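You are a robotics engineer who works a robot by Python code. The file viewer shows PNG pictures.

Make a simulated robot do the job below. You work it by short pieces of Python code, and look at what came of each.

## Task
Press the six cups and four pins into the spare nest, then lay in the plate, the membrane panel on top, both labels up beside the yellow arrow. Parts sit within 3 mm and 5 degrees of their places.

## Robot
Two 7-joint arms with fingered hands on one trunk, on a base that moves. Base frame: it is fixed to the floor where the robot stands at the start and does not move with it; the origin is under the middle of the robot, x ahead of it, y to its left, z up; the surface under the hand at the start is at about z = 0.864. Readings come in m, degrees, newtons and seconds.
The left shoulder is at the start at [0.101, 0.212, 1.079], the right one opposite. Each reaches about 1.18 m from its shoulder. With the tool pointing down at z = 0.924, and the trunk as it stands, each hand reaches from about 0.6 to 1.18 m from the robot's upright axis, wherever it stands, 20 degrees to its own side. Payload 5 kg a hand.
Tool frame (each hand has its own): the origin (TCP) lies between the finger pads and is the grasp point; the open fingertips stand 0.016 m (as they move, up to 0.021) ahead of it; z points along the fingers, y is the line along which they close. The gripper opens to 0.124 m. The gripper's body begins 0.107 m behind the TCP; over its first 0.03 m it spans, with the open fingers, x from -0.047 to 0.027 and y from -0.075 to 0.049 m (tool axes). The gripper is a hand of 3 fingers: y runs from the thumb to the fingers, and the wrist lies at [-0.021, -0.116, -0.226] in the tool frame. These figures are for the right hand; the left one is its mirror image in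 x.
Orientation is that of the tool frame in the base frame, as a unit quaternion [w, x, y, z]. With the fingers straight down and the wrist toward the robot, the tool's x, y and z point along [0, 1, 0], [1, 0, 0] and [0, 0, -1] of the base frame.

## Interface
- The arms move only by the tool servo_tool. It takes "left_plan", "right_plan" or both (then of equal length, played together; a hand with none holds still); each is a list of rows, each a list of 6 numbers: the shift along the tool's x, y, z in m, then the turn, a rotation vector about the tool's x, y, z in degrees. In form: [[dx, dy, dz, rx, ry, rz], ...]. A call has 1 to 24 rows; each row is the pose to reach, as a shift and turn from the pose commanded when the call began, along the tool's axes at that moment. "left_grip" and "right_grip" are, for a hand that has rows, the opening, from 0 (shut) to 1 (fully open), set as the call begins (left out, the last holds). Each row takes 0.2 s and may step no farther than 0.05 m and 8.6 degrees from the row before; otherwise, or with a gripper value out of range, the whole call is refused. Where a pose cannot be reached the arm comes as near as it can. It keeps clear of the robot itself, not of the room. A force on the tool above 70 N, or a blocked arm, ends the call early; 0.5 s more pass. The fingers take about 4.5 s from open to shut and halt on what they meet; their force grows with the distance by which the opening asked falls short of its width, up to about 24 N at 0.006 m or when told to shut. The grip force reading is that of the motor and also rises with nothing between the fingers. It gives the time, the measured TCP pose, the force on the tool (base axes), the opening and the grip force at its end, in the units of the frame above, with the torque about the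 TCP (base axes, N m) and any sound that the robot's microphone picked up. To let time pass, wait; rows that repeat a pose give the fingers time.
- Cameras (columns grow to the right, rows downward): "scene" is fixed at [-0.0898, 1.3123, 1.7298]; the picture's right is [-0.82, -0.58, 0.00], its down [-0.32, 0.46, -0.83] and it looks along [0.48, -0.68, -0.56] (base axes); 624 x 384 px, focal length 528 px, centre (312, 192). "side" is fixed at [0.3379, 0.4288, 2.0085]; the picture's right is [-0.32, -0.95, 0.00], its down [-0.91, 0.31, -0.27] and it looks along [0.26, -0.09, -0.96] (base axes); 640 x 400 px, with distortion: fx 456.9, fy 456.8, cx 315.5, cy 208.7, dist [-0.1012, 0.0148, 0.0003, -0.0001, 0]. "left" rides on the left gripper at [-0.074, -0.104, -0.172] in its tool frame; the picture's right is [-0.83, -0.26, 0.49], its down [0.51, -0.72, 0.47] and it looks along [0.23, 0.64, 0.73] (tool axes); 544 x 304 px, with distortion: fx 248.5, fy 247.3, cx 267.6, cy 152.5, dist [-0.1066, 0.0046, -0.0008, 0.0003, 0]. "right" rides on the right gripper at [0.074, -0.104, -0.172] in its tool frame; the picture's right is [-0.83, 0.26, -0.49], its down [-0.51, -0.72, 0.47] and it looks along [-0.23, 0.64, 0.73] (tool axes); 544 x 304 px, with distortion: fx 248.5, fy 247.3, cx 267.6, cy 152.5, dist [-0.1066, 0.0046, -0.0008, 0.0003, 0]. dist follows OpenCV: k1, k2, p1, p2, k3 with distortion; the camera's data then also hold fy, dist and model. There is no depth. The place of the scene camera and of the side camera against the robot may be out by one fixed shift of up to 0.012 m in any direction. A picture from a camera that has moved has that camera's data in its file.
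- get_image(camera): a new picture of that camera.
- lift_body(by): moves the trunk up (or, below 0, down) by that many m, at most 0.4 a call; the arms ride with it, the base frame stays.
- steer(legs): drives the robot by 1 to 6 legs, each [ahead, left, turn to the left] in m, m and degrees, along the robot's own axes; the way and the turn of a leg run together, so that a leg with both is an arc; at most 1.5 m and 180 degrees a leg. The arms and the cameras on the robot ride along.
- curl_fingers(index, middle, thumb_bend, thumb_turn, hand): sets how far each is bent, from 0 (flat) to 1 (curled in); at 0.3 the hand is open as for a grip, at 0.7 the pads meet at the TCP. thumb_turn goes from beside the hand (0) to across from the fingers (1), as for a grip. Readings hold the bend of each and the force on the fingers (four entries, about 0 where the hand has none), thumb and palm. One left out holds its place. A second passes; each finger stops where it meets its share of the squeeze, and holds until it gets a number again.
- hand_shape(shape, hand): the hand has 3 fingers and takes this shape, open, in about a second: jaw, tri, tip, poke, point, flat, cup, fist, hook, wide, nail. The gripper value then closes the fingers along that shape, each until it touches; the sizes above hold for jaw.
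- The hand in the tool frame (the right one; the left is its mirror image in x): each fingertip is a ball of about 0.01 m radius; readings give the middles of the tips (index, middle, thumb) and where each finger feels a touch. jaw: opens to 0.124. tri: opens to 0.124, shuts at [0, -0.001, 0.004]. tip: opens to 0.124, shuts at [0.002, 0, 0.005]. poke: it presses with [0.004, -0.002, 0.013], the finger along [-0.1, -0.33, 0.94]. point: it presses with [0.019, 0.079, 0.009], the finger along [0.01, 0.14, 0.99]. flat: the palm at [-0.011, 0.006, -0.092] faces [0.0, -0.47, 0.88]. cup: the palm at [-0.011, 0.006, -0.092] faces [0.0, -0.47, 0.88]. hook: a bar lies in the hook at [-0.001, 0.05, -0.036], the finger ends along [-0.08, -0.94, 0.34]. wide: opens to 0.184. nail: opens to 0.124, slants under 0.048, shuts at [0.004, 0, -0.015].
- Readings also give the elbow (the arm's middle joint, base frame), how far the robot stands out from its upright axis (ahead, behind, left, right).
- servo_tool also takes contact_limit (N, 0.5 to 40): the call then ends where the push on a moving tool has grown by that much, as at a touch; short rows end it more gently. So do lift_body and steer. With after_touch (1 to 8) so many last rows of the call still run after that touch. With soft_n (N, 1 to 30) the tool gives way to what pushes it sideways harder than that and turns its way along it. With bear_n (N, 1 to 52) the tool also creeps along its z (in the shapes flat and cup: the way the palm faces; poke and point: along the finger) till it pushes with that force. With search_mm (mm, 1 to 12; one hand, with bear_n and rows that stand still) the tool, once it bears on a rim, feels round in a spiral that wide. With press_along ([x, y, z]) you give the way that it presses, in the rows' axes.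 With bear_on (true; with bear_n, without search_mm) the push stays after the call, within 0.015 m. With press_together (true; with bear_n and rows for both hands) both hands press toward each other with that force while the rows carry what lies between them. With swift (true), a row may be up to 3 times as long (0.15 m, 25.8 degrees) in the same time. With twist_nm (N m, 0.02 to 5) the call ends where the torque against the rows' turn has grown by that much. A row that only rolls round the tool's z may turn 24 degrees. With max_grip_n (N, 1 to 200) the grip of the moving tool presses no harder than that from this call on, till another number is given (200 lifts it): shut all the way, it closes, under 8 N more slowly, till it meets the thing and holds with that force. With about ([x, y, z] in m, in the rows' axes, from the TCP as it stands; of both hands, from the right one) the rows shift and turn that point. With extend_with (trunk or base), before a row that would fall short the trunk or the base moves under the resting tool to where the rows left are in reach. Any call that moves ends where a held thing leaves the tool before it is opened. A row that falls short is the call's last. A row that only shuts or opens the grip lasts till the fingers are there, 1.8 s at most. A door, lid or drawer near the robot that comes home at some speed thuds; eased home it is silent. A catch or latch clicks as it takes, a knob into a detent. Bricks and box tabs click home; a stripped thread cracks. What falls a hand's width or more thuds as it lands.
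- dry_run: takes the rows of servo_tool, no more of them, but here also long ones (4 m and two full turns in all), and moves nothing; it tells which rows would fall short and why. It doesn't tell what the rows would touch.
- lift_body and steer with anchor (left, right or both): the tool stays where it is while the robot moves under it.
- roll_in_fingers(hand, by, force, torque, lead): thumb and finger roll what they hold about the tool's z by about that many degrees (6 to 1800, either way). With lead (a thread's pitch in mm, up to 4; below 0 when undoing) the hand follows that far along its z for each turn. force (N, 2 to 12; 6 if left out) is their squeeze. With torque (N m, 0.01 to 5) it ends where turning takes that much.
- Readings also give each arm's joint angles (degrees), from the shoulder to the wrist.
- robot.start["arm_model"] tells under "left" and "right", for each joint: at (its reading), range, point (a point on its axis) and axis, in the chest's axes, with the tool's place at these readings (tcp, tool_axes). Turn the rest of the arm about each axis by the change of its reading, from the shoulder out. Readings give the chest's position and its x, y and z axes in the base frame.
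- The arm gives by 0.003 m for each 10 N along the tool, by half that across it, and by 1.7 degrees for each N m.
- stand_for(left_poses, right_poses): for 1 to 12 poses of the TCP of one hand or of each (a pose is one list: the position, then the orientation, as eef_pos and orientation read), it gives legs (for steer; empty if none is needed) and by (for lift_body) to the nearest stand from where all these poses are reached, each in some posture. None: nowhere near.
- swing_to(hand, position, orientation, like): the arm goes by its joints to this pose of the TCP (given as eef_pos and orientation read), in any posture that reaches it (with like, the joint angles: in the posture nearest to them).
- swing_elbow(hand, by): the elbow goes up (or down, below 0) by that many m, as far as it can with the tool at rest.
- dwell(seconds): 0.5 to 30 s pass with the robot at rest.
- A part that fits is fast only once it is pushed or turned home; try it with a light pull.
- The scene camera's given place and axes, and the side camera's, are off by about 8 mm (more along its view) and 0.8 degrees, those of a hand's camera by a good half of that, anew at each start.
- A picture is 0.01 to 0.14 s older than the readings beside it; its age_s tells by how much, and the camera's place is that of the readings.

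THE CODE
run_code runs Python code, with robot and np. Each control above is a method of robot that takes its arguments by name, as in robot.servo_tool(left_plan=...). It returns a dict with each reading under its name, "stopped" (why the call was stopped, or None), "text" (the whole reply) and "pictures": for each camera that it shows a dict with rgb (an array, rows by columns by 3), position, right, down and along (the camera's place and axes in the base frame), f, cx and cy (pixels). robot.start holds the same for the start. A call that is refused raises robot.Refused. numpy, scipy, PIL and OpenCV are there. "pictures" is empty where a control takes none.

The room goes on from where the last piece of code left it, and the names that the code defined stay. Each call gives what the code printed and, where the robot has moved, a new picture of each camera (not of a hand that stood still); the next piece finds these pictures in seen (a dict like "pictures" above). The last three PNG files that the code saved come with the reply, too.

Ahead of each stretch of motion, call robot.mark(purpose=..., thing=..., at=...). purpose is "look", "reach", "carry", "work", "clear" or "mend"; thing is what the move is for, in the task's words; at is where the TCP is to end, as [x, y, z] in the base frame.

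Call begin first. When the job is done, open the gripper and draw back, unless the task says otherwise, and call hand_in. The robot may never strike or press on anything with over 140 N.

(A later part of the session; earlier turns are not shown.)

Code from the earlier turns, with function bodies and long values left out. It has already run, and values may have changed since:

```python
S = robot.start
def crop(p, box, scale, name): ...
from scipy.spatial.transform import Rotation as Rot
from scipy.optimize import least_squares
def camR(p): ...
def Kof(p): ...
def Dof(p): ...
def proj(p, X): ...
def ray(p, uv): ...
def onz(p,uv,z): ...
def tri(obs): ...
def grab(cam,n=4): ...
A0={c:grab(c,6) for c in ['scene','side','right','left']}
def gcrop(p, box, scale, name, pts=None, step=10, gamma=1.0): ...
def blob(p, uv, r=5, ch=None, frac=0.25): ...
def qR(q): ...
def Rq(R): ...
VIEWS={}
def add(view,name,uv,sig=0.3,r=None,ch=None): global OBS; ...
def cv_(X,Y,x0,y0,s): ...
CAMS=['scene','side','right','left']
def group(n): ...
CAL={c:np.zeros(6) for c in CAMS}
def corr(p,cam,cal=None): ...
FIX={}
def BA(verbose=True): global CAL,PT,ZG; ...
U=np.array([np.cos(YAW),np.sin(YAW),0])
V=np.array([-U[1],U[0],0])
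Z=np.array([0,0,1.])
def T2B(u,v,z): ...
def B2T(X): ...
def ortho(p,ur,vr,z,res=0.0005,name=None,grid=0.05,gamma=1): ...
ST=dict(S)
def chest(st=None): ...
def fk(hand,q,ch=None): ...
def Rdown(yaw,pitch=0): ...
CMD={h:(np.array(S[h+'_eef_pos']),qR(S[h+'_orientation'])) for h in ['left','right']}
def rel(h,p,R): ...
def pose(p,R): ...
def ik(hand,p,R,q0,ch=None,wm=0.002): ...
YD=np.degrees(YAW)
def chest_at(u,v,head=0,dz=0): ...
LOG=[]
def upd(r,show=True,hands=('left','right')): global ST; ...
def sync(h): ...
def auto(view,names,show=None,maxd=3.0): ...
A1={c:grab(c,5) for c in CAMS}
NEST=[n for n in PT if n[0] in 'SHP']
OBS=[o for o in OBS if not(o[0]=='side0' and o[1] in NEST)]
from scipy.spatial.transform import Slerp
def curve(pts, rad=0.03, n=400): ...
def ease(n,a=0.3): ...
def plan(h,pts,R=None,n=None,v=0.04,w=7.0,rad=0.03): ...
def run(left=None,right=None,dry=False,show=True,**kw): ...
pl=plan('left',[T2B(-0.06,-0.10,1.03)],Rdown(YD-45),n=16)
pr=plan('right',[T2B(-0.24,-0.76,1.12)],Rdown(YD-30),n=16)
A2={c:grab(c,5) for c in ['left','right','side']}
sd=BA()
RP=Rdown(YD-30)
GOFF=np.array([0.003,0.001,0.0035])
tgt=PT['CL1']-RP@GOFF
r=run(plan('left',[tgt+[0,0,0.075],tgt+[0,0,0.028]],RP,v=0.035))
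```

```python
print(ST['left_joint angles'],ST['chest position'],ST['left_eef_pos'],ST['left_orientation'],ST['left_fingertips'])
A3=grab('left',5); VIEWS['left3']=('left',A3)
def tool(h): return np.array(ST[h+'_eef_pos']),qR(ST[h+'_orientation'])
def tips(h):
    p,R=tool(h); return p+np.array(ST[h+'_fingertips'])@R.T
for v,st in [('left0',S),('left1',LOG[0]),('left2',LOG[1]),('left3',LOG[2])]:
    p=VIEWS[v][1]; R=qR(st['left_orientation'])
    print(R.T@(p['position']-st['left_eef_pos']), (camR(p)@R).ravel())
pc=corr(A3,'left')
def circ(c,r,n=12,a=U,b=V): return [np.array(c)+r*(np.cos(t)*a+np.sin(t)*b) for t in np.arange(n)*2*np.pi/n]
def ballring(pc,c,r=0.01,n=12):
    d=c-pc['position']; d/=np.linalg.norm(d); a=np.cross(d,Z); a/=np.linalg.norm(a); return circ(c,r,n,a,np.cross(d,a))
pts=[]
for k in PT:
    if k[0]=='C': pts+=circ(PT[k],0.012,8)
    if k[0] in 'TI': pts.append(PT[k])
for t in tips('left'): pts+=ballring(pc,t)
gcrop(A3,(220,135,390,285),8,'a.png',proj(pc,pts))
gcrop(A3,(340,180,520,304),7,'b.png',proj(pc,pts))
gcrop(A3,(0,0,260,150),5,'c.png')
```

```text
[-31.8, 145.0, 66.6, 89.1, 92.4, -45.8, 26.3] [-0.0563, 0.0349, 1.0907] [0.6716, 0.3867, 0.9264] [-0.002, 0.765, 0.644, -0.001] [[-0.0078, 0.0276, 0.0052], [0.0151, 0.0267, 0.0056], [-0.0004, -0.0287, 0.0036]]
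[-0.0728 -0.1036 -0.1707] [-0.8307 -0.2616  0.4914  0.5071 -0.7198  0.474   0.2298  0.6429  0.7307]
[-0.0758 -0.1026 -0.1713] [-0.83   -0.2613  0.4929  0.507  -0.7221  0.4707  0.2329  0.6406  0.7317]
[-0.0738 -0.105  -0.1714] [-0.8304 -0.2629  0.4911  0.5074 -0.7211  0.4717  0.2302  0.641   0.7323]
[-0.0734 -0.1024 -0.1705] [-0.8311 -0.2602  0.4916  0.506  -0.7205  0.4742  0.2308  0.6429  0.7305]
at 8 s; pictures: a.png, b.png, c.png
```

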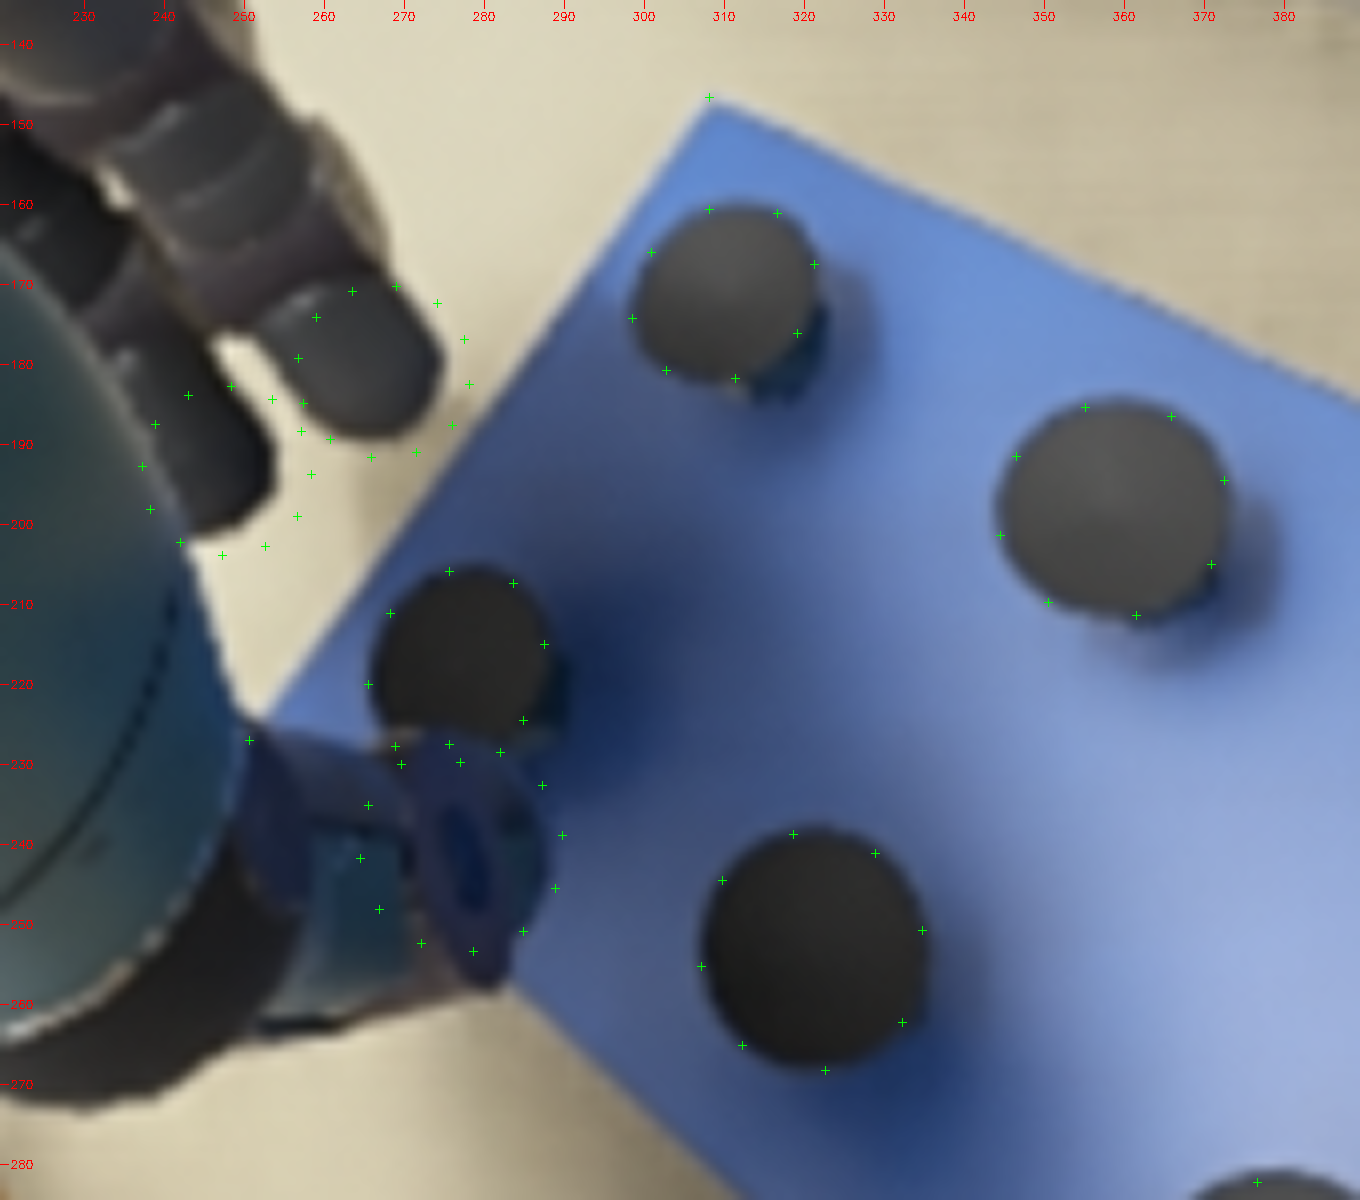

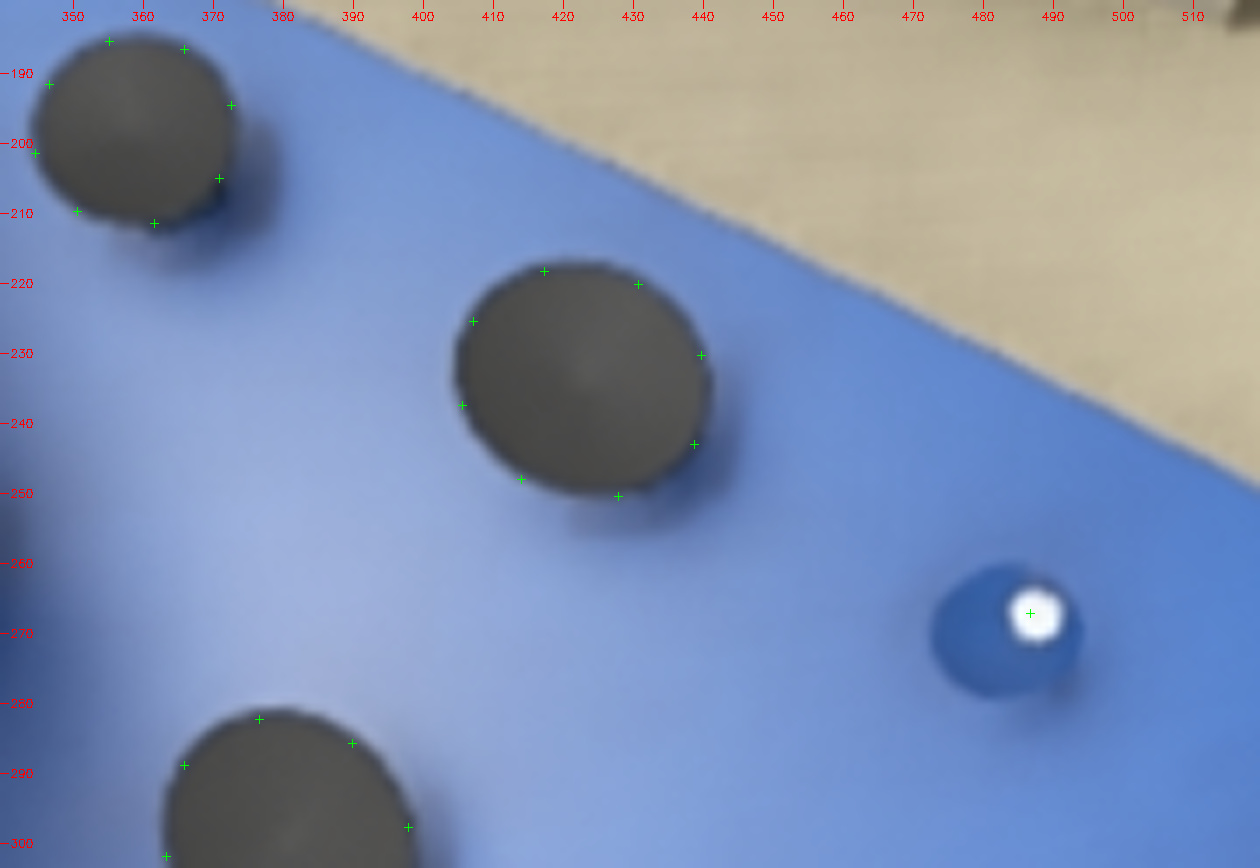

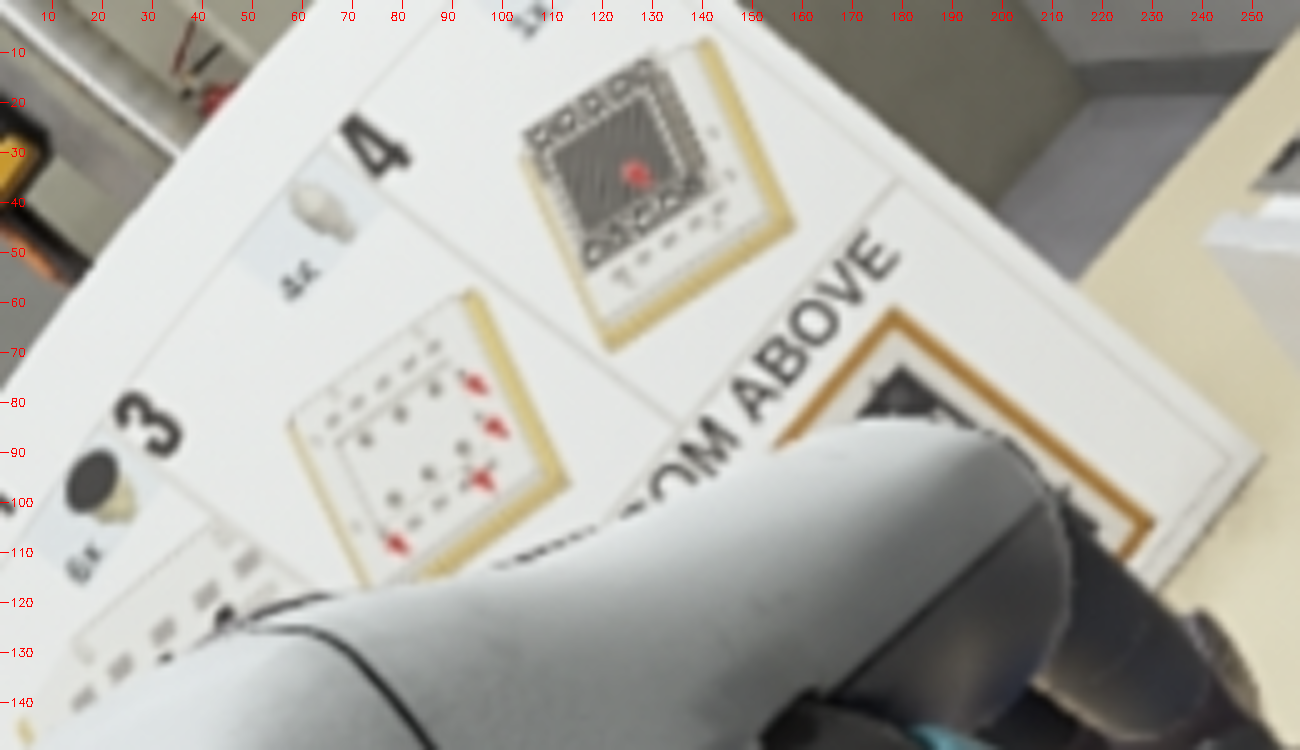

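```python
from scipy.ndimage import map_coordinates
def orth(R): u,s,vt=np.linalg.svd(R); return u@vt
CIT={}
Rc=orth(np.mean([camR(VIEWS[v][1])@qR(st['left_orientation']) for v,st in [('left0',S),('left1',LOG[0]),('left2',LOG[1]),('left3',LOG[2])]],0))
CIT['left']=(np.array([-0.074,-0.1037,-0.1717]),Rc)
Rc=orth(np.mean([camR(p)@qR(st['right_orientation']) for p,st in [(A0['right'],S),(A1['right'],LOG[0]),(A2['right'],LOG[1])]],0))
CIT['right']=(np.array([0.074,-0.1037,-0.1717]),Rc)
print('start axes in ideal tool',camR(A0['left'])@Rdown(0),camR(A0['right'])@Rdown(0),CIT)
def toolof(h,p):
    R=orth(camR(p).T@CIT[h][1]); return np.array(p['position'])-R@CIT[h][0],R
def now(h): return toolof(h,robot.get_image(camera=h)['pictures'][h])
for v in ['left0','left1','left2','left3']:
    p,R=toolof('left',VIEWS[v][1]); print(v,p,B2T(p),np.degrees(R[:2,2]))
def sync(h): CMD[h]=now(h)
def rimfit(view,X,r0=0.012):
    cam,p=VIEWS[view]; pc=corr(p,cam); g=p['rgbf'][...,2]; c=np.array(X,float)
    for it in range(2):
        E=[]
        for a in np.arange(0,2*np.pi,0.1):
            d=np.cos(a)*U+np.sin(a)*V; rs=np.linspace(r0-0.003,r0+0.003,41)
            uv=proj(pc,c+rs[:,None]*d)
            if uv[:,1].max()>g.shape[0]-1 or uv[:,0].max()>g.shape[1]-1 or uv.min()<0: continue
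            s=map_coordinates(g,[uv[:,1],uv[:,0]],order=1)**2.2
            lo,hi=s[:5].mean(),s[-5:].mean()
            if hi**(1/2.2)-lo**(1/2.2)<30: continue
            i=np.argmax(s>(lo+hi)/2); E.append(c+rs[i]*d)
        E=np.array(E)
        if len(E)<25: return None
        s=least_squares(lambda x:np.linalg.norm(E[:,:2]-x[:2],axis=1)-x[2],[c[0],c[1],r0],loss='cauchy',f_scale=0.0002)
        c[:2]=s.x[:2]
    return c,s.x[2],len(E),np.median(np.abs(s.fun))
for k in ['CL1','CL2','CR1','CR2','CR3']:
    f=rimfit('left3',PT[k])
    if f: print(k,B2T(f[0]),f[1:]); add('left3',k,proj(corr(A3,'left'),f[0])[0],0.25)
add('left3','IR1',cv_(1036,614,340,180,7),0.25); add('left3','TFR',cv_(712,95,220,135,8),0.5)
sd=BA()
for n in PT:
    if n[0] in 'CHPI': print(n,B2T(PT[n]),sd[n])
sync('left')
tgt=PT['CL1']-RP@GOFF
p0=CMD['left'][0]
r=run(plan('left',[tgt+[0,0,0.018],tgt],RP,n=6),contact_limit=4)
p,R=now('left'); print((p-tgt)*1000, R.T@(PT['CL1']-p))
```

```text
start axes in ideal tool [[-0.83   -0.2623  0.4922]
 [ 0.5078 -0.7205  0.4723]
 [ 0.2308  0.6419  0.7313]] [[-0.8301  0.2612 -0.4926]
 [-0.5065 -0.7227  0.4703]
 [-0.2332  0.6399  0.7322]] {'left': (array([-0.074 , -0.1037, -0.1717]), array([[-0.8305, -0.2615,  0.4918],
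       [ 0.5069, -0.7209,  0.4727],
       [ 0.2309,  0.6418,  0.7313]])), 'right': (array([ 0.074 , -0.1037, -0.1717]), array([[-0.8295,  0.2626, -0.4929],
       [-0.5081, -0.7212,  0.4709],
       [-0.2318,  0.641 ,  0.7317]]))}
left0 [0.4923 0.5165 1.1822] [-0.0892 -0.1056  1.1822] [-0.0095  0.0335]
left1 [0.1494 0.6606 1.1821] [-0.3615  0.1479  1.1821] [-0.1094  0.0709]
left2 [0.5177 0.5315 1.0303] [-0.0602 -0.1002  1.0303] [-0.3365 -0.0046]
left3 [0.6732 0.3869 0.9253] [ 0.036  -0.2895  0.9253] [-0.1538  0.044 ]
CL1 [ 0.0404 -0.2868  0.894 ] (np.float64(0.012763057283003554), 41, np.float64(2.7699864250394293e-05))
CL2 [-0.0146 -0.2868  0.894 ] (np.float64(0.012740623512540397), 63, np.float64(4.253657223104654e-05))
CR1 [ 0.0402 -0.3427  0.894 ] (np.float64(0.012718958137702874), 54, np.float64(8.233881541100992e-05))
CR2 [-0.0147 -0.3427  0.894 ] (np.float64(0.012658697900475227), 59, np.float64(6.518260637302514e-05))
CR3 [-0.0697 -0.3426  0.894 ] (np.float64(0.012674720766604593), 63, np.float64(7.55799801930631e-05))
cost 42.86818217290856 n 188
scene [11.4  3.   0.7] [ 0.5  -0.38 -0.29]
side [-3.6 11.3 -0.3] [-0.66 -0.1   0.21]
right [-2.5 -2.   4. ] [ 0.65 -0.05 -0.01]
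left [-2.4 -1.8 -2.2] [-0.55  0.07  0.11]
{'bolt': (np.float64(0.8889), np.float64(0.0029)), 'cup': (np.float64(0.8938), np.float64(0.0023)), 'pintip': (np.float64(0.8994), np.float64(0.0023)), 'pocket': (np.float64(0.9018), np.float64(0.0023)), 'top': (np.float64(0.9177), np.float64(0.0023)), 'tray': (np.float64(0.8775), np.float64(0.0023))}
CL1 [ 0.0409 -0.2868  0.8938] [0.0004 0.0004]
CL2 [-0.0142 -0.2867  0.8938] [0.0004 0.0004]
CL3 [-0.0695 -0.2863  0.8938] [0.0005 0.0005]
CR1 [ 0.0407 -0.3427  0.8938] [0.0004 0.0004]
CR2 [-0.0143 -0.3426  0.8938] [0.0004 0.0004]
CR3 [-0.0694 -0.3425  0.8938] [0.0004 0.0004]
HF1 [ 0.0714 -0.0694  0.9018] [0.0007 0.0006]
HF2 [0.0715 0.0004 0.9018] [0.0007 0.0007]
HF3 [0.0717 0.0703 0.9018] [0.0007 0.0007]
HN1 [-0.0689 -0.0691  0.9018] [0.0005 0.0005]
HN2 [-0.0687  0.0008  0.9018] [0.0006 0.0006]
HN3 [-0.0685  0.0708  0.9018] [0.0006 0.0006]
IL1 [-0.1139 -0.2863  0.8994] [0.0005 0.0006]
IL2 [-0.1593 -0.2861  0.8994] [0.0005 0.0006]
IR1 [-0.1141 -0.3426  0.8994] [0.0003 0.0004]
IR2 [-0.1592 -0.3422  0.8994] [0.0005 0.0006]
PN1 [-0.176  -0.0839  0.9177] [0.0005 0.0005]
PN2 [-0.1755  0.0908  0.9177] [0.0005 0.0006]
PR1 [ 0.0013 -0.1413  0.9177] [0.0005 0.0005]
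PR2 [-0.099  -0.1412  0.9177] [0.0005 0.0004]
t 9.9 stopped None
  left T [ 0.0393 -0.2904  0.8974] err mm [ 1.2 -1.1  0.1] rot [0.1  0.24 0.03] F [0.4, 0.1, 0.3] w 0.0353 g 0.0
   left joints allow a turn about the tool's z of : [40.0, -30.0]
[ 0.2387  0.185  -1.1248] [0.0028 0.0008 0.0024]
at 10 s; pictures: scene, left, side
```

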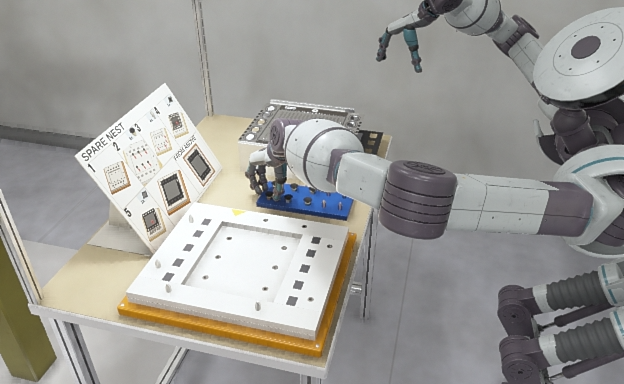

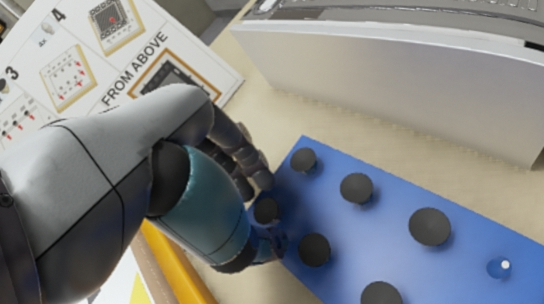

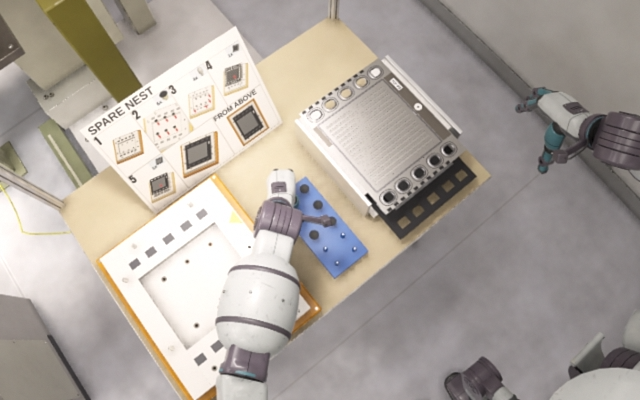

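```python
hold=lambda h,n=1:[CMD[h]]*n
r=run(hold('left',1),left_grip=0.0,max_grip_n=15)
print(r['text'])
G=grab('left',3); p,R=toolof('left',G); print((p-tgt)*1000, R.T@(PT['CL1']-p))
pc=corr(G,'left')
gcrop(G,(215,155,335,275),8,'a.png',proj(pc,circ(PT['CL1'],0.0125,12)),gamma=0.6)
```

```text
t 11.6 stopped None
  left T [ 0.0391 -0.2903  0.8979] err mm [ 1.  -1.1  0.6] rot [0.1  0.24 0.03] F [-0.4, 0.1, 2.1] w 0.0147 g 10.6
   left_mean force : [0.12, -0.07, 0.55]
   left_touch : [[-0.0057, 0.0103, 0.0069], [0.0109, 0.0081, 0.0065], [0.0004, -0.0123, 0.0068]]
   right_mean force : [0.13, 0.07, 0.05]
   left joints allow a turn about the tool's z of : [40.0, -30.0]
time_s: 11.6
left_eef_pos: [0.6764, 0.3873, 0.8979]
left_orientation: [-0.002, 0.765, 0.644, -0.001]
left_force: [-0.4, 0.1, 2.1]
left_mean force: [0.12, -0.07, 0.55]
left_wrist_torque: [0.0, 0.0, -0.01]
left_grip_width: 0.0147
left_grasp_force: 10.6
left_shape: jaw
left_bend: [0.65, 0.67, 0.64, 1.0]
left_finger forces: [6.3, 2.1, 0.0, 0.0, 9.2, 0.0]
left_fingertips: [[-0.0093, 0.0175, 0.0046], [0.0164, 0.0137, 0.0046], [-0.0001, -0.0193, 0.0029]]
left_touch: [[-0.0057, 0.0103, 0.0069], [0.0109, 0.0081, 0.0065], [0.0004, -0.0123, 0.0068]]
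left_joint angles: [-33.3, 145.4, 65.4, 88.8, 91.0, -43.8, 26.9]
left_elbow: [0.1655, 0.6048, 1.207]
right_eef_pos: [0.5764, -0.1509, 1.121]
right_orientation: [-0.001, 0.765, 0.644, -0.001]
right_force: [-1.1, 0.0, -0.2]
right_mean force: [0.13, 0.07, 0.05]
right_wrist_torque: [0.06, -0.01, 0.02]
right_grip_width: 0.1237
right_grasp_force: 0.1
right_shape: jaw
right_bend: [0.3, 0.3, 0.3, 0.97]
right_finger forces: [0.0, 0.1, 0.0, 0.0, 0.0, 0.1]
right_fingertips: [[0.0096, 0.0709, 0.0039], [-0.016, 0.0724, 0.0047], [0.0005, -0.0722, 0.0017]]
right_joint angles: [146.2, 73.7, -73.9, 122.8, 76.6, -107.7, 71.1]
right_elbow: [0.3347, -0.5242, 1.1506]
left joints allow a turn about the tool's z of: [40.0, -30.0]
trunk travel left (down, up): [-0.267, 0.296]
robot x, y, heading: [-0.1367, 0.0046, 20.6]
stands out: [0.964, 0.298, 0.551, 0.746]
chest position: [-0.0566, 0.035, 1.0908]
chest axes: [[0.7534, 0.2784, -0.5957], [-0.3466, 0.938, 0.0], [0.5588, 0.2065, 0.8032]]
[-0.041   0.1112 -0.6029] [0.0029 0.0011 0.0029]
at 12 s; pictures: scene, left, side, a.png
```

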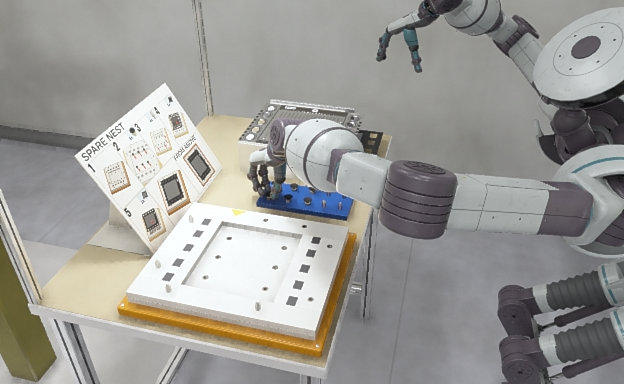

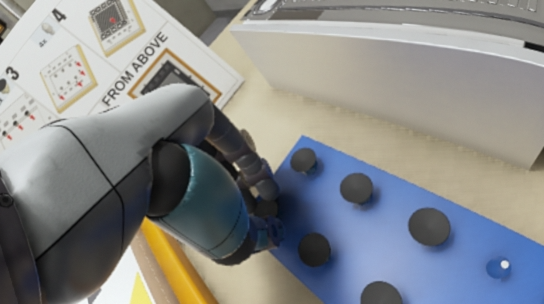

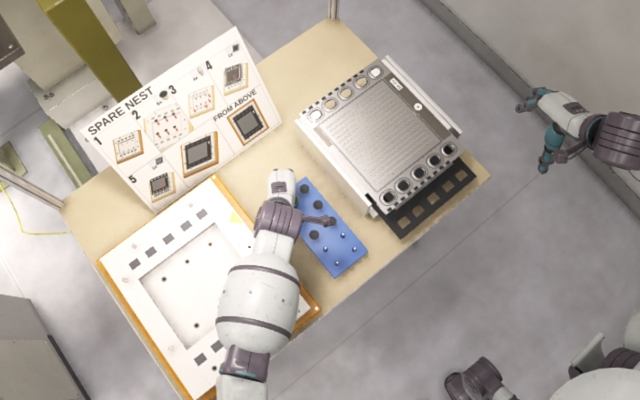

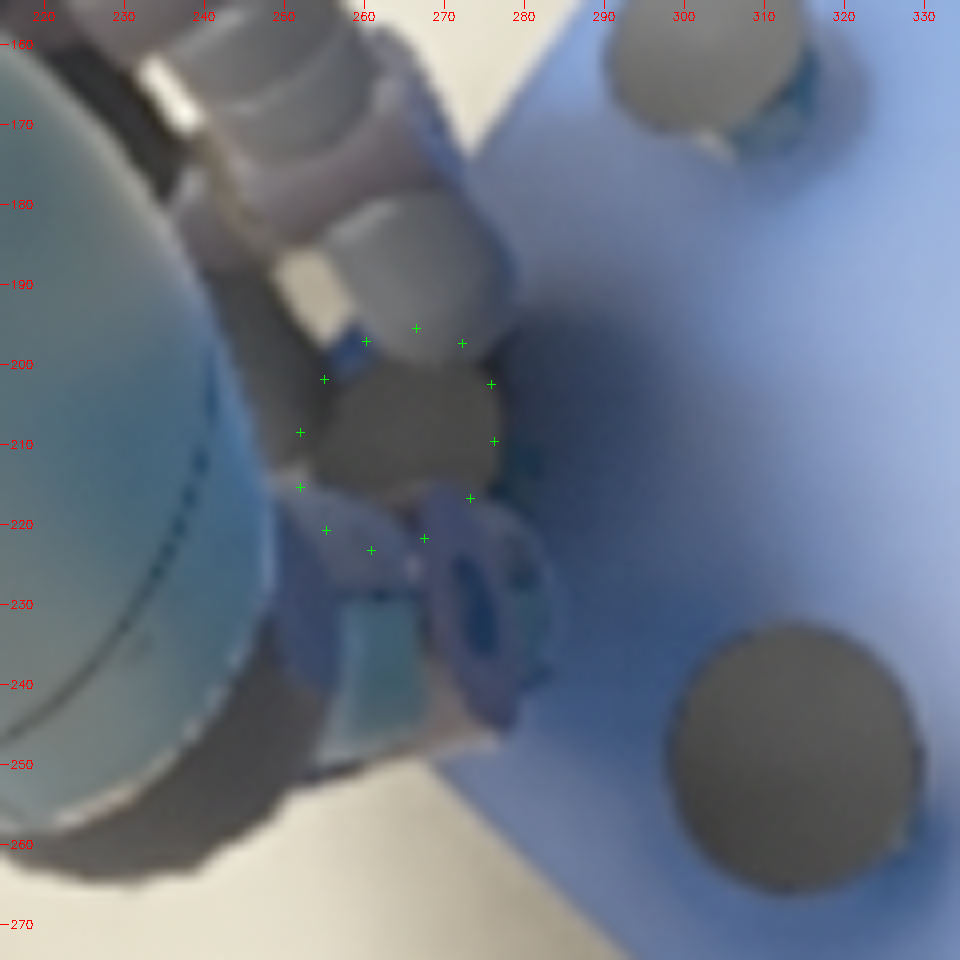

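```python
def touchcircle(h='left'):
    t=np.array(ST[h+'_touch'],float); A=2*(t[1:,:2]-t[0,:2]); b=(t[1:,:2]**2).sum(1)-(t[0,:2]**2).sum()
    c=np.linalg.solve(A,b); return np.r_[c,t[:,2].mean()],np.linalg.norm(t[0,:2]-c)
c,rr=touchcircle(); print(c,rr)
FIX['CL1']=(p+R@(c-[0,0,0.0002]),np.array([0.0012,0.0012,0.0004]))
sd=BA()
sync('left')
tgt=PT['CL1']-RP@np.array([0.0025,0.0003,0.0030])
print((tgt-CMD['left'][0])*1000)
robot.mark(purpose='reach',thing='cup',at=[float(x) for x in tgt])
r=run(hold('left',2)+plan('left',[tgt],RP,n=2),left_grip=0.2)
r=run(hold('left',1),left_grip=0.0,max_grip_n=18)
print(ST['left_fingertips'],ST['left_finger forces'],touchcircle())
p,R=now('left'); print((p-tgt)*1000, R.T@(PT['CL1']-p))
```

```text
[0.0014 0.0001 0.0067] 0.012430910265147343
cost 45.12418649468364 n 188
scene [11.5  5.7  2.7] [ 0.5  -0.38 -0.28]
side [-3.7 12.2  3.1] [-0.65 -0.1   0.22]
right [-4.2 -0.3  6.6] [ 0.65 -0.04 -0.01]
left [-0.6 -0.2  0.3] [-0.55  0.07  0.11]
{'bolt': (np.float64(0.8854), np.float64(0.0018)), 'cup': (np.float64(0.8903), np.float64(0.0004)), 'pintip': (np.float64(0.8958), np.float64(0.0008)), 'pocket': (np.float64(0.8983), np.float64(0.0006)), 'top': (np.float64(0.9142), np.float64(0.0006)), 'tray': (np.float64(0.874), np.float64(0.0007))}
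  big left2 SN1 [ 0.0622 -0.3862]
[ 0.7091  0.1774 -3.4194]
t 13.5 stopped None
  left T [ 0.0396 -0.2889  0.8943] err mm [0.4 0.1 1. ] rot [-0.13 -0.56  0.03] F [-0.5, 0.0, -0.4] w 0.0245 g 0.1
   left joints allow a turn about the tool's z of : [40.0, -30.0]
t 15.0 stopped None
  left T [ 0.0394 -0.2887  0.8939] err mm [0.1 0.2 0.6] rot [-0.04 -0.48  0.03] F [-0.5, 0.4, -1.1] w 0.0155 g 12.7
   left_mean force : [-0.3, 0.19, 0.28]
   left_touch : [[-0.007, 0.011, 0.0022], [0.0105, 0.0077, 0.0017], [0.0006, -0.0119, 0.0026]]
   right_mean force : [-0.02, 0.04, 0.04]
   left joints allow a turn about the tool's z of : [40.0, -30.0]
[[-0.0092, 0.0164, 0.0042], [0.0146, 0.0133, 0.006], [0.001, -0.0191, 0.0025]] [7.3, 3.4, 0.0, 0.0, 11.3, 0.1] (array([0.0001, 0.0006, 0.0022]), np.float64(0.012557812784388061))
[0.0179 1.6697 1.3332] [0.0008 0.0005 0.0043]
at 15 s; pictures: scene, left, side
```

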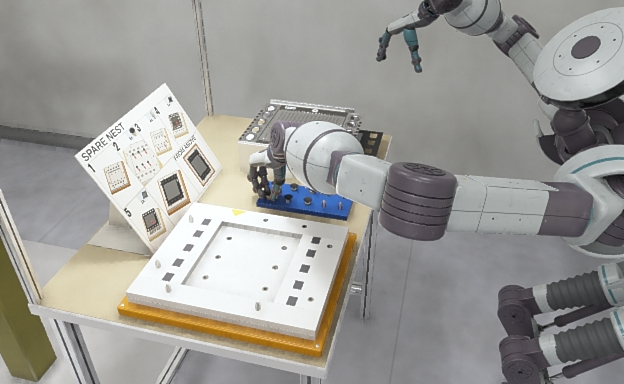

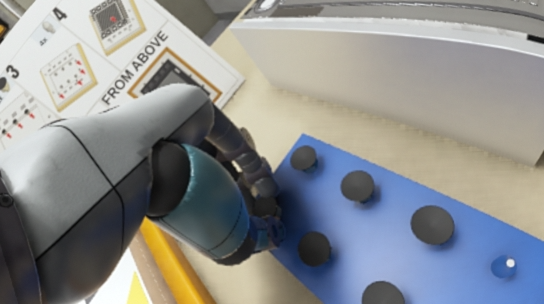

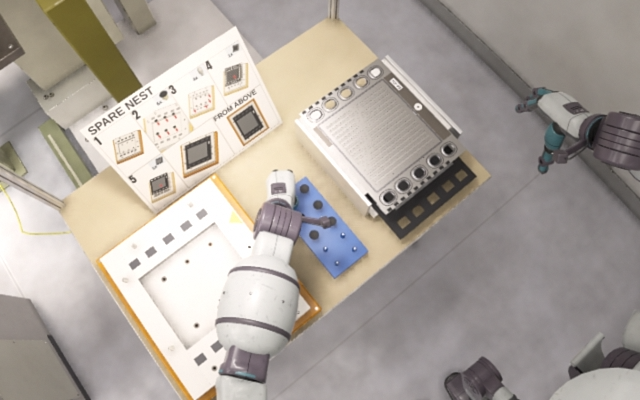

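```python
def pnp(view,sp=0.0008,sr=0.2,verbose=True):
    cam,p=VIEWS[view]; os_=[o for o in OBS if o[0]==view]; p0,R0=toolof(cam,p)
    def mk(x):
        dR=Rot.from_rotvec(x[3:]).as_matrix(); q=dict(p)
        q['position']=p0+x[:3]+dR@(np.array(p['position'])-p0)
        q['right'],q['down'],q['along']=camR(p)@dR.T
        return q
    def res(x):
        r=((proj(corr(mk(x),cam),[PT[o[1]] for o in os_])-np.array([o[2] for o in os_]))/np.array([o[3] for o in os_])[:,None]).ravel()
        return np.r_[r,x[:3]/sp,x[3:]/np.radians(sr)]
    s=least_squares(res,np.zeros(6),x_scale=0.001,loss='soft_l1',f_scale=2)
    if verbose: print(view,len(os_),'pts; shift mm',np.round(s.x[:3]*1000,2),'turn',np.round(np.degrees(s.x[3:]),2),'cost',round(s.cost,1))
    return mk(s.x)
G2=grab('left',3)
for nm,g in [('left4',G),('left5',G2)]:
    VIEWS[nm]=('left',g)
    for k in ['CL2','CR1','CR2','CR3']:
        f=rimfit(nm,PT[k],0.0125)
        if f: print(k,(f[0]-PT[k])*1000); add(nm,k,proj(corr(g,'left'),f[0])[0],0.2)
    q=pnp(nm); p,R=toolof('left',q); print(R.T@(PT['CL1']-p),np.degrees(Rot.from_matrix(R@RP.T).as_rotvec()))
for l in LOG[2:]: print(l['left_eef_pos'],np.degrees(Rot.from_matrix(qR(l['left_orientation'])@RP.T).as_rotvec()),l['left_joint angles'],fk('left',l['left_joint angles'],chest(LOG[2]))[0],np.degrees(Rot.from_matrix(orth(fk('left',l['left_joint angles'],chest(LOG[2]))[1])@RP.T).as_rotvec()))
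print(toolof('left',seen['left'])[0],toolof('left',G2)[0])
```

```text
CL2 [-1.3691 -0.6317  0.    ]
CR1 [-2.0154 -0.3273  0.    ]
CR2 [-1.5611 -0.1694  0.    ]
CR3 [-1.2677  0.011   0.    ]
left4 4 pts; shift mm [0.94 0.33 1.24] turn [-0.05  0.01  0.05] cost 2.2
[0.0023 0.0001 0.0077] [0.0391 0.2547 0.1   ]
CL2 [-1.0341  0.3675  0.    ]
CR1 [-0.9735  0.3424  0.    ]
CR2 [-1.0226  0.2536  0.    ]
CR3 [-1.2209  0.2186  0.    ]
left5 4 pts; shift mm [ 1.19 -0.27 -0.34] turn [ 0.   -0.02  0.03] cost 1.4
[ 0.0009 -0.0007  0.004 ] [-0.0428 -0.4445  0.0661]
[0.6716, 0.3867, 0.9264] [0.1016 0.2352 0.0301] [-31.8, 145.0, 66.6, 89.1, 92.4, -45.8, 26.3] [0.673  0.3849 0.9271] [-0.0602  0.0637  0.0389]
[0.6766, 0.3873, 0.8974] [0.1016 0.2352 0.0301] [-33.3, 145.4, 65.3, 88.8, 91.0, -43.7, 26.9] [0.6763 0.3869 0.899 ] [ 0.0273  0.1389 -0.0228]
[0.6764, 0.3873, 0.8979] [0.1016 0.2352 0.0301] [-33.3, 145.4, 65.4, 88.8, 91.0, -43.8, 26.9] [0.6763 0.3866 0.8998] [ 0.0254  0.1405 -0.0239]
[0.6764, 0.3888, 0.8943] [-0.1294 -0.5582  0.0301] [-33.5, 145.1, 65.1, 89.1, 90.1, -42.8, 27.5] [0.6771 0.3887 0.8958] [-0.0886 -0.5335  0.0735]
[0.6761, 0.3889, 0.8939] [-0.0417 -0.4844  0.0301] [-33.6, 145.1, 65.1, 89.1, 90.1, -42.8, 27.5] [0.6768 0.3886 0.8944] [-0.1231 -0.4397  0.0737]
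[0.6761 0.3904 0.8946] [0.6761 0.3904 0.8946]
at 15 s; pictures: none, as the robot has not moved
```

```python
def attach(pic,h,st=None):
    st=st or ST; p=np.array(st[h+'_eef_pos']); R=qR(st[h+'_orientation']); q=dict(pic)
    q['position']=p+R@CIT[h][0]; q['right'],q['down'],q['along']=CIT[h][1]@R.T
    return q
for v,st in dict(left0=S,right0=S,left1=LOG[0],right1=LOG[0],left2=LOG[1],left3=LOG[2],left4=LOG[4],left5=LOG[6]).items():
    c,p=VIEWS[v]; VIEWS[v]=(c,attach(p,c,st))
def sync(h): CMD[h]=tool(h)
DV={}
def vpic(v,dv=None,cal=None):
    cam,p=VIEWS[v]; x=DV.get(v,np.zeros(6)) if dv is None else dv
    if cam in('left','right'):
        R=camR(p).T@CIT[cam][1]; p0=np.array(p['position'])-R@CIT[cam][0]
        dR=Rot.from_rotvec(x[3:]).as_matrix(); q=dict(p)
        q['position']=p0+x[:3]+dR@(np.array(p['position'])-p0); q['right'],q['down'],q['along']=camR(p)@dR.T
        q['tcp']=(p0+x[:3],dR@R); p=q
    return corr(p,cam,cal)
TCH=[('left4','CL1',np.array([0.0014,0.0001,0.0065])),('left5','CL1',np.array([0.0001,0.0006,0.0020]))]
FIX={}
def BA(verbose=True):
    global CAL,PT,ZG,DV
    names=sorted({o[1] for o in OBS}); groups=sorted({group(n) for n in names}); ni={n:i for i,n in enumerate(names)}
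    gi=np.array([groups.index(group(n)) for n in names])
    byv={}
    for o in OBS: byv.setdefault(o[0],[]).append(o)
    hv=[v for v in byv if VIEWS[v][0] in('left','right')]
    arr={v:(np.array([ni[o[1]] for o in os_]),np.array([o[2] for o in os_]),np.array([o[3] for o in os_])[:,None]) for v,os_ in byv.items()}
    xy=[];zs={}
    for n in names:
        ob=[(vpic(o[0]),o[2]) for o in OBS if o[1]==n]
        X=PT[n] if n in PT else (tri(ob)[0] if len(ob)>1 else onz(ob[0][0],ob[0][1],0.92)[0])
        xy.append(X[:2]); zs.setdefault(group(n),[]).append(X[2])
    a=24; b=a+2*len(names); c_=b+len(groups)
    x0=np.r_[np.concatenate([CAL[c] for c in CAMS]),np.concatenate(xy),[np.median(zs[g]) for g in groups],np.concatenate([DV.get(v,np.zeros(6)) for v in hv])]
    def unpack(x): return {c:x[6*i:6*i+6] for i,c in enumerate(CAMS)},np.c_[x[a:b].reshape(-1,2),x[b:c_][gi]],{v:x[c_+6*i:c_+6*i+6] for i,v in enumerate(hv)}
    sv=np.r_[[0.0005]*3,[np.radians(0.08)]*3]
    def res(x):
        cal,pt,dv=unpack(x); r=[]; ps={}
        for v,(ii,uv,sg) in arr.items():
            ps[v]=vpic(v,dv.get(v),cal); r.append(((proj(ps[v],pt[ii])-uv)/sg).ravel())
        for c in CAMS: r.append(cal[c]/(np.r_[[0.008]*3,[np.radians(0.6)]*3] if c in('scene','side') else np.r_[[0.003]*3,[np.radians(0.35)]*3]))
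        for v in hv: r.append(dv[v]/sv)
        for v,n,t in TCH:
            p,R=ps[v]['tcp']; r.append((p+R@t-pt[ni[n]])/np.array([0.0008,0.0008,0.0004]))
        return np.concatenate(r)
    sol=least_squares(res,x0,x_scale=0.001,loss='soft_l1',f_scale=2,max_nfev=15)
    CAL,pt,DV=unpack(sol.x); PT={n:pt[i] for n,i in ni.items()}; ZG=dict(zip(groups,sol.x[b:c_]))
    sd=np.sqrt(np.diag(np.linalg.pinv(sol.jac.T@sol.jac)))
    if verbose:
        print('cost',round(sol.cost,1),'n',len(OBS))
        for c in CAMS: print(c,np.round(CAL[c][:3]*1000,1),np.round(np.degrees(CAL[c][3:]),2))
        print({g:'%.4f+-%.4f'%(ZG[g],sd[b+i]) for i,g in enumerate(groups)})
        for v,os_ in byv.items():
            p=vpic(v)
            for o in os_:
                e=proj(p,PT[o[1]])[0]-o[2]
                if np.abs(e).max()>2.5*o[3]: print('  big',v,o[1],e)
    return {n:sd[24+2*i:26+2*i] for i,n in enumerate(names)}
sd=BA()
for v in DV: print(v,np.round(DV[v][:3]*1000,2),np.round(np.degrees(DV[v][3:]),2))
for n in PT:
    if n[0] in 'CHPI': print(n,B2T(PT[n]),sd[n])
```

```text
cost 44.9 n 196
scene [9.5 5.9 1.1] [ 0.43 -0.49 -0.32]
side [-2.  10.4  1.5] [-0.6  -0.09  0.11]
right [-3.8  0.1  6.5] [0.65 0.03 0.01]
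left [-1.3 -1.7 -0.2] [-0.48 -0.06  0.03]
{'bolt': '0.8861+-0.0019', 'cup': '0.8920+-0.0004', 'pintip': '0.8974+-0.0008', 'pocket': '0.8990+-0.0008', 'top': '0.9148+-0.0007', 'tray': '0.8756+-0.0008'}
left0 [ 0.36 -0.03  0.27] [-0.02 -0.04  0.02]
right0 [ 0.05 -0.13 -0.01] [-0.01  0.   -0.03]
right1 [-0.05  0.16 -0.12] [-0.    0.02  0.02]
left1 [-0.04 -0.07  0.02] [-0.   -0.02 -0.02]
left2 [-1.19 -0.09 -0.27] [ 0.05  0.06 -0.03]
left3 [ 0.76 -0.43 -0.51] [ 0.01 -0.01  0.02]
left4 [-0.84  0.84  0.29] [ 0.  0. -0.]
left5 [0.46 0.52 0.29] [-0.01  0.    0.  ]
CL1 [ 0.0399 -0.2879  0.892 ] [0.0007 0.0006]
CL2 [-0.0151 -0.2878  0.892 ] [0.0007 0.0007]
CL3 [-0.0703 -0.2874  0.892 ] [0.0007 0.0007]
CR1 [ 0.0395 -0.3437  0.892 ] [0.0007 0.0007]
CR2 [-0.0153 -0.3436  0.892 ] [0.0007 0.0007]
CR3 [-0.0704 -0.3434  0.892 ] [0.0007 0.0006]
HF1 [ 0.0714 -0.0707  0.899 ] [0.001  0.0008]
HF2 [ 0.0716 -0.0008  0.899 ] [0.001  0.0009]
HF3 [0.0719 0.0692 0.899 ] [0.0011 0.0009]
HN1 [-0.069  -0.0703  0.899 ] [0.0008 0.0007]
HN2 [-0.0687 -0.0002  0.899 ] [0.0009 0.0008]
HN3 [-0.0684  0.0699  0.899 ] [0.0009 0.0009]
IL1 [-0.1146 -0.2874  0.8974] [0.0008 0.0007]
IL2 [-0.16   -0.2873  0.8974] [0.0007 0.0007]
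IR1 [-0.1152 -0.3435  0.8974] [0.0007 0.0007]
IR2 [-0.1601 -0.3433  0.8974] [0.0008 0.0008]
PN1 [-0.1763 -0.0849  0.9148] [0.0008 0.0007]
PN2 [-0.1755  0.0903  0.9148] [0.0009 0.0008]
PR1 [ 0.0012 -0.1427  0.9148] [0.0008 0.0007]
PR2 [-0.0992 -0.1425  0.9148] [0.0008 0.0007]
at 15 s; pictures: none, as the robot has not moved
```

```python
sync('left'); p0,R0=CMD['left']
OFF=np.array([0.0003,0.0003,0.0022])
RC=Rdown(YD-60)
seat=PT['HF3']+[0,0,0.016]-RC@OFF
robot.mark(purpose='carry',thing='cup',at=[float(x) for x in seat])
r=run([(p0+[0,0,z],R0) for z in (0.002,0.006,0.011,0.016,0.021)],contact_limit=12)
print(ST['left_finger forces'],touchcircle())
if not r['stopped'] and r['left_grip_width']>0.012:
    r=run(plan('left',[np.r_[p0[:2],0.98],np.r_[seat[:2],0.98],seat+[0,0,0.02]],RC,rad=0.05))
    print(ST['left_finger forces'],touchcircle())
```

```text
t 16.5 stopped None
  left T [ 0.0416 -0.2882  0.9159] err mm [1.9 1.2 1. ] rot [-0.09 -0.07 -0.  ] F [0.4, 0.0, -0.4] w 0.0105 g 12.4
   left_touch : [[-0.0038, 0.0098, 0.0023], [0.0093, 0.0084, 0.0028], [0.0005, -0.0057, 0.001]]
   left joints allow a turn about the tool's z of : [40.0, -30.0]
[5.1, 4.0, 0.0, 0.1, 8.4, 0.0] (array([0.0021, 0.0031, 0.002 ]), np.float64(0.008938361373310234))
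at 17 s; pictures: scene, left, side
```

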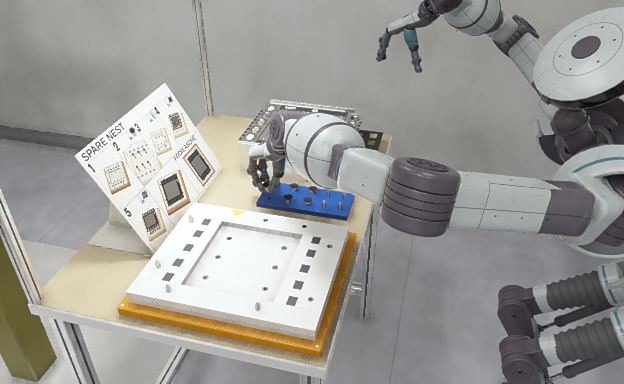

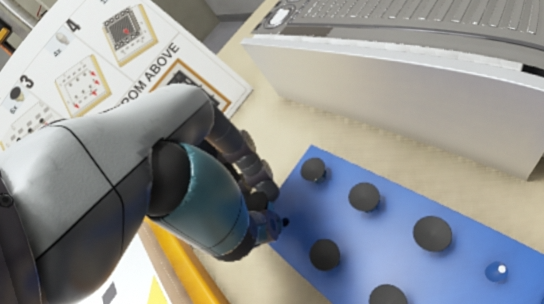

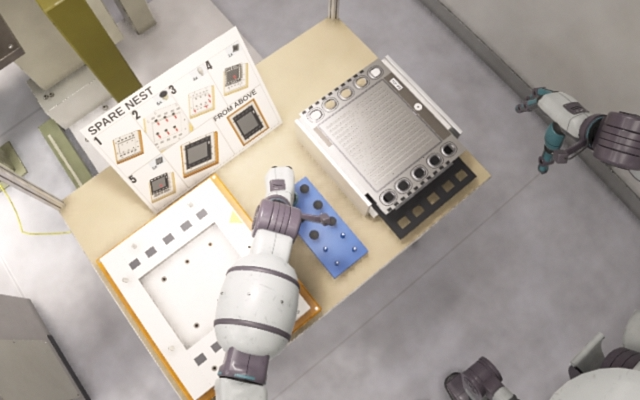

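```python
def look(name,h='left',n=4):
    VIEWS[name]=(h,attach(grab(h,n),h)); return VIEWS[name][1]
g=look('left6'); print(ST['left_fingertips'],ST['left_bend'],ST['left_joint angles'])
gcrop(g,(225,165,315,255),11,'a.png',gamma=0.55)
s=grab('scene',8); gcrop(s,(240,150,300,210),16,'b.png',gamma=0.7)
```

```text
[[-0.0096, 0.0139, 0.0035], [0.0143, 0.0093, 0.0043], [0.0002, -0.014, 0.0016]] [0.68, 0.7, 0.66, 1.0] [-32.2, 145.1, 65.7, 88.7, 91.9, -44.1, 26.3]
at 17 s; pictures: a.png, b.png
```

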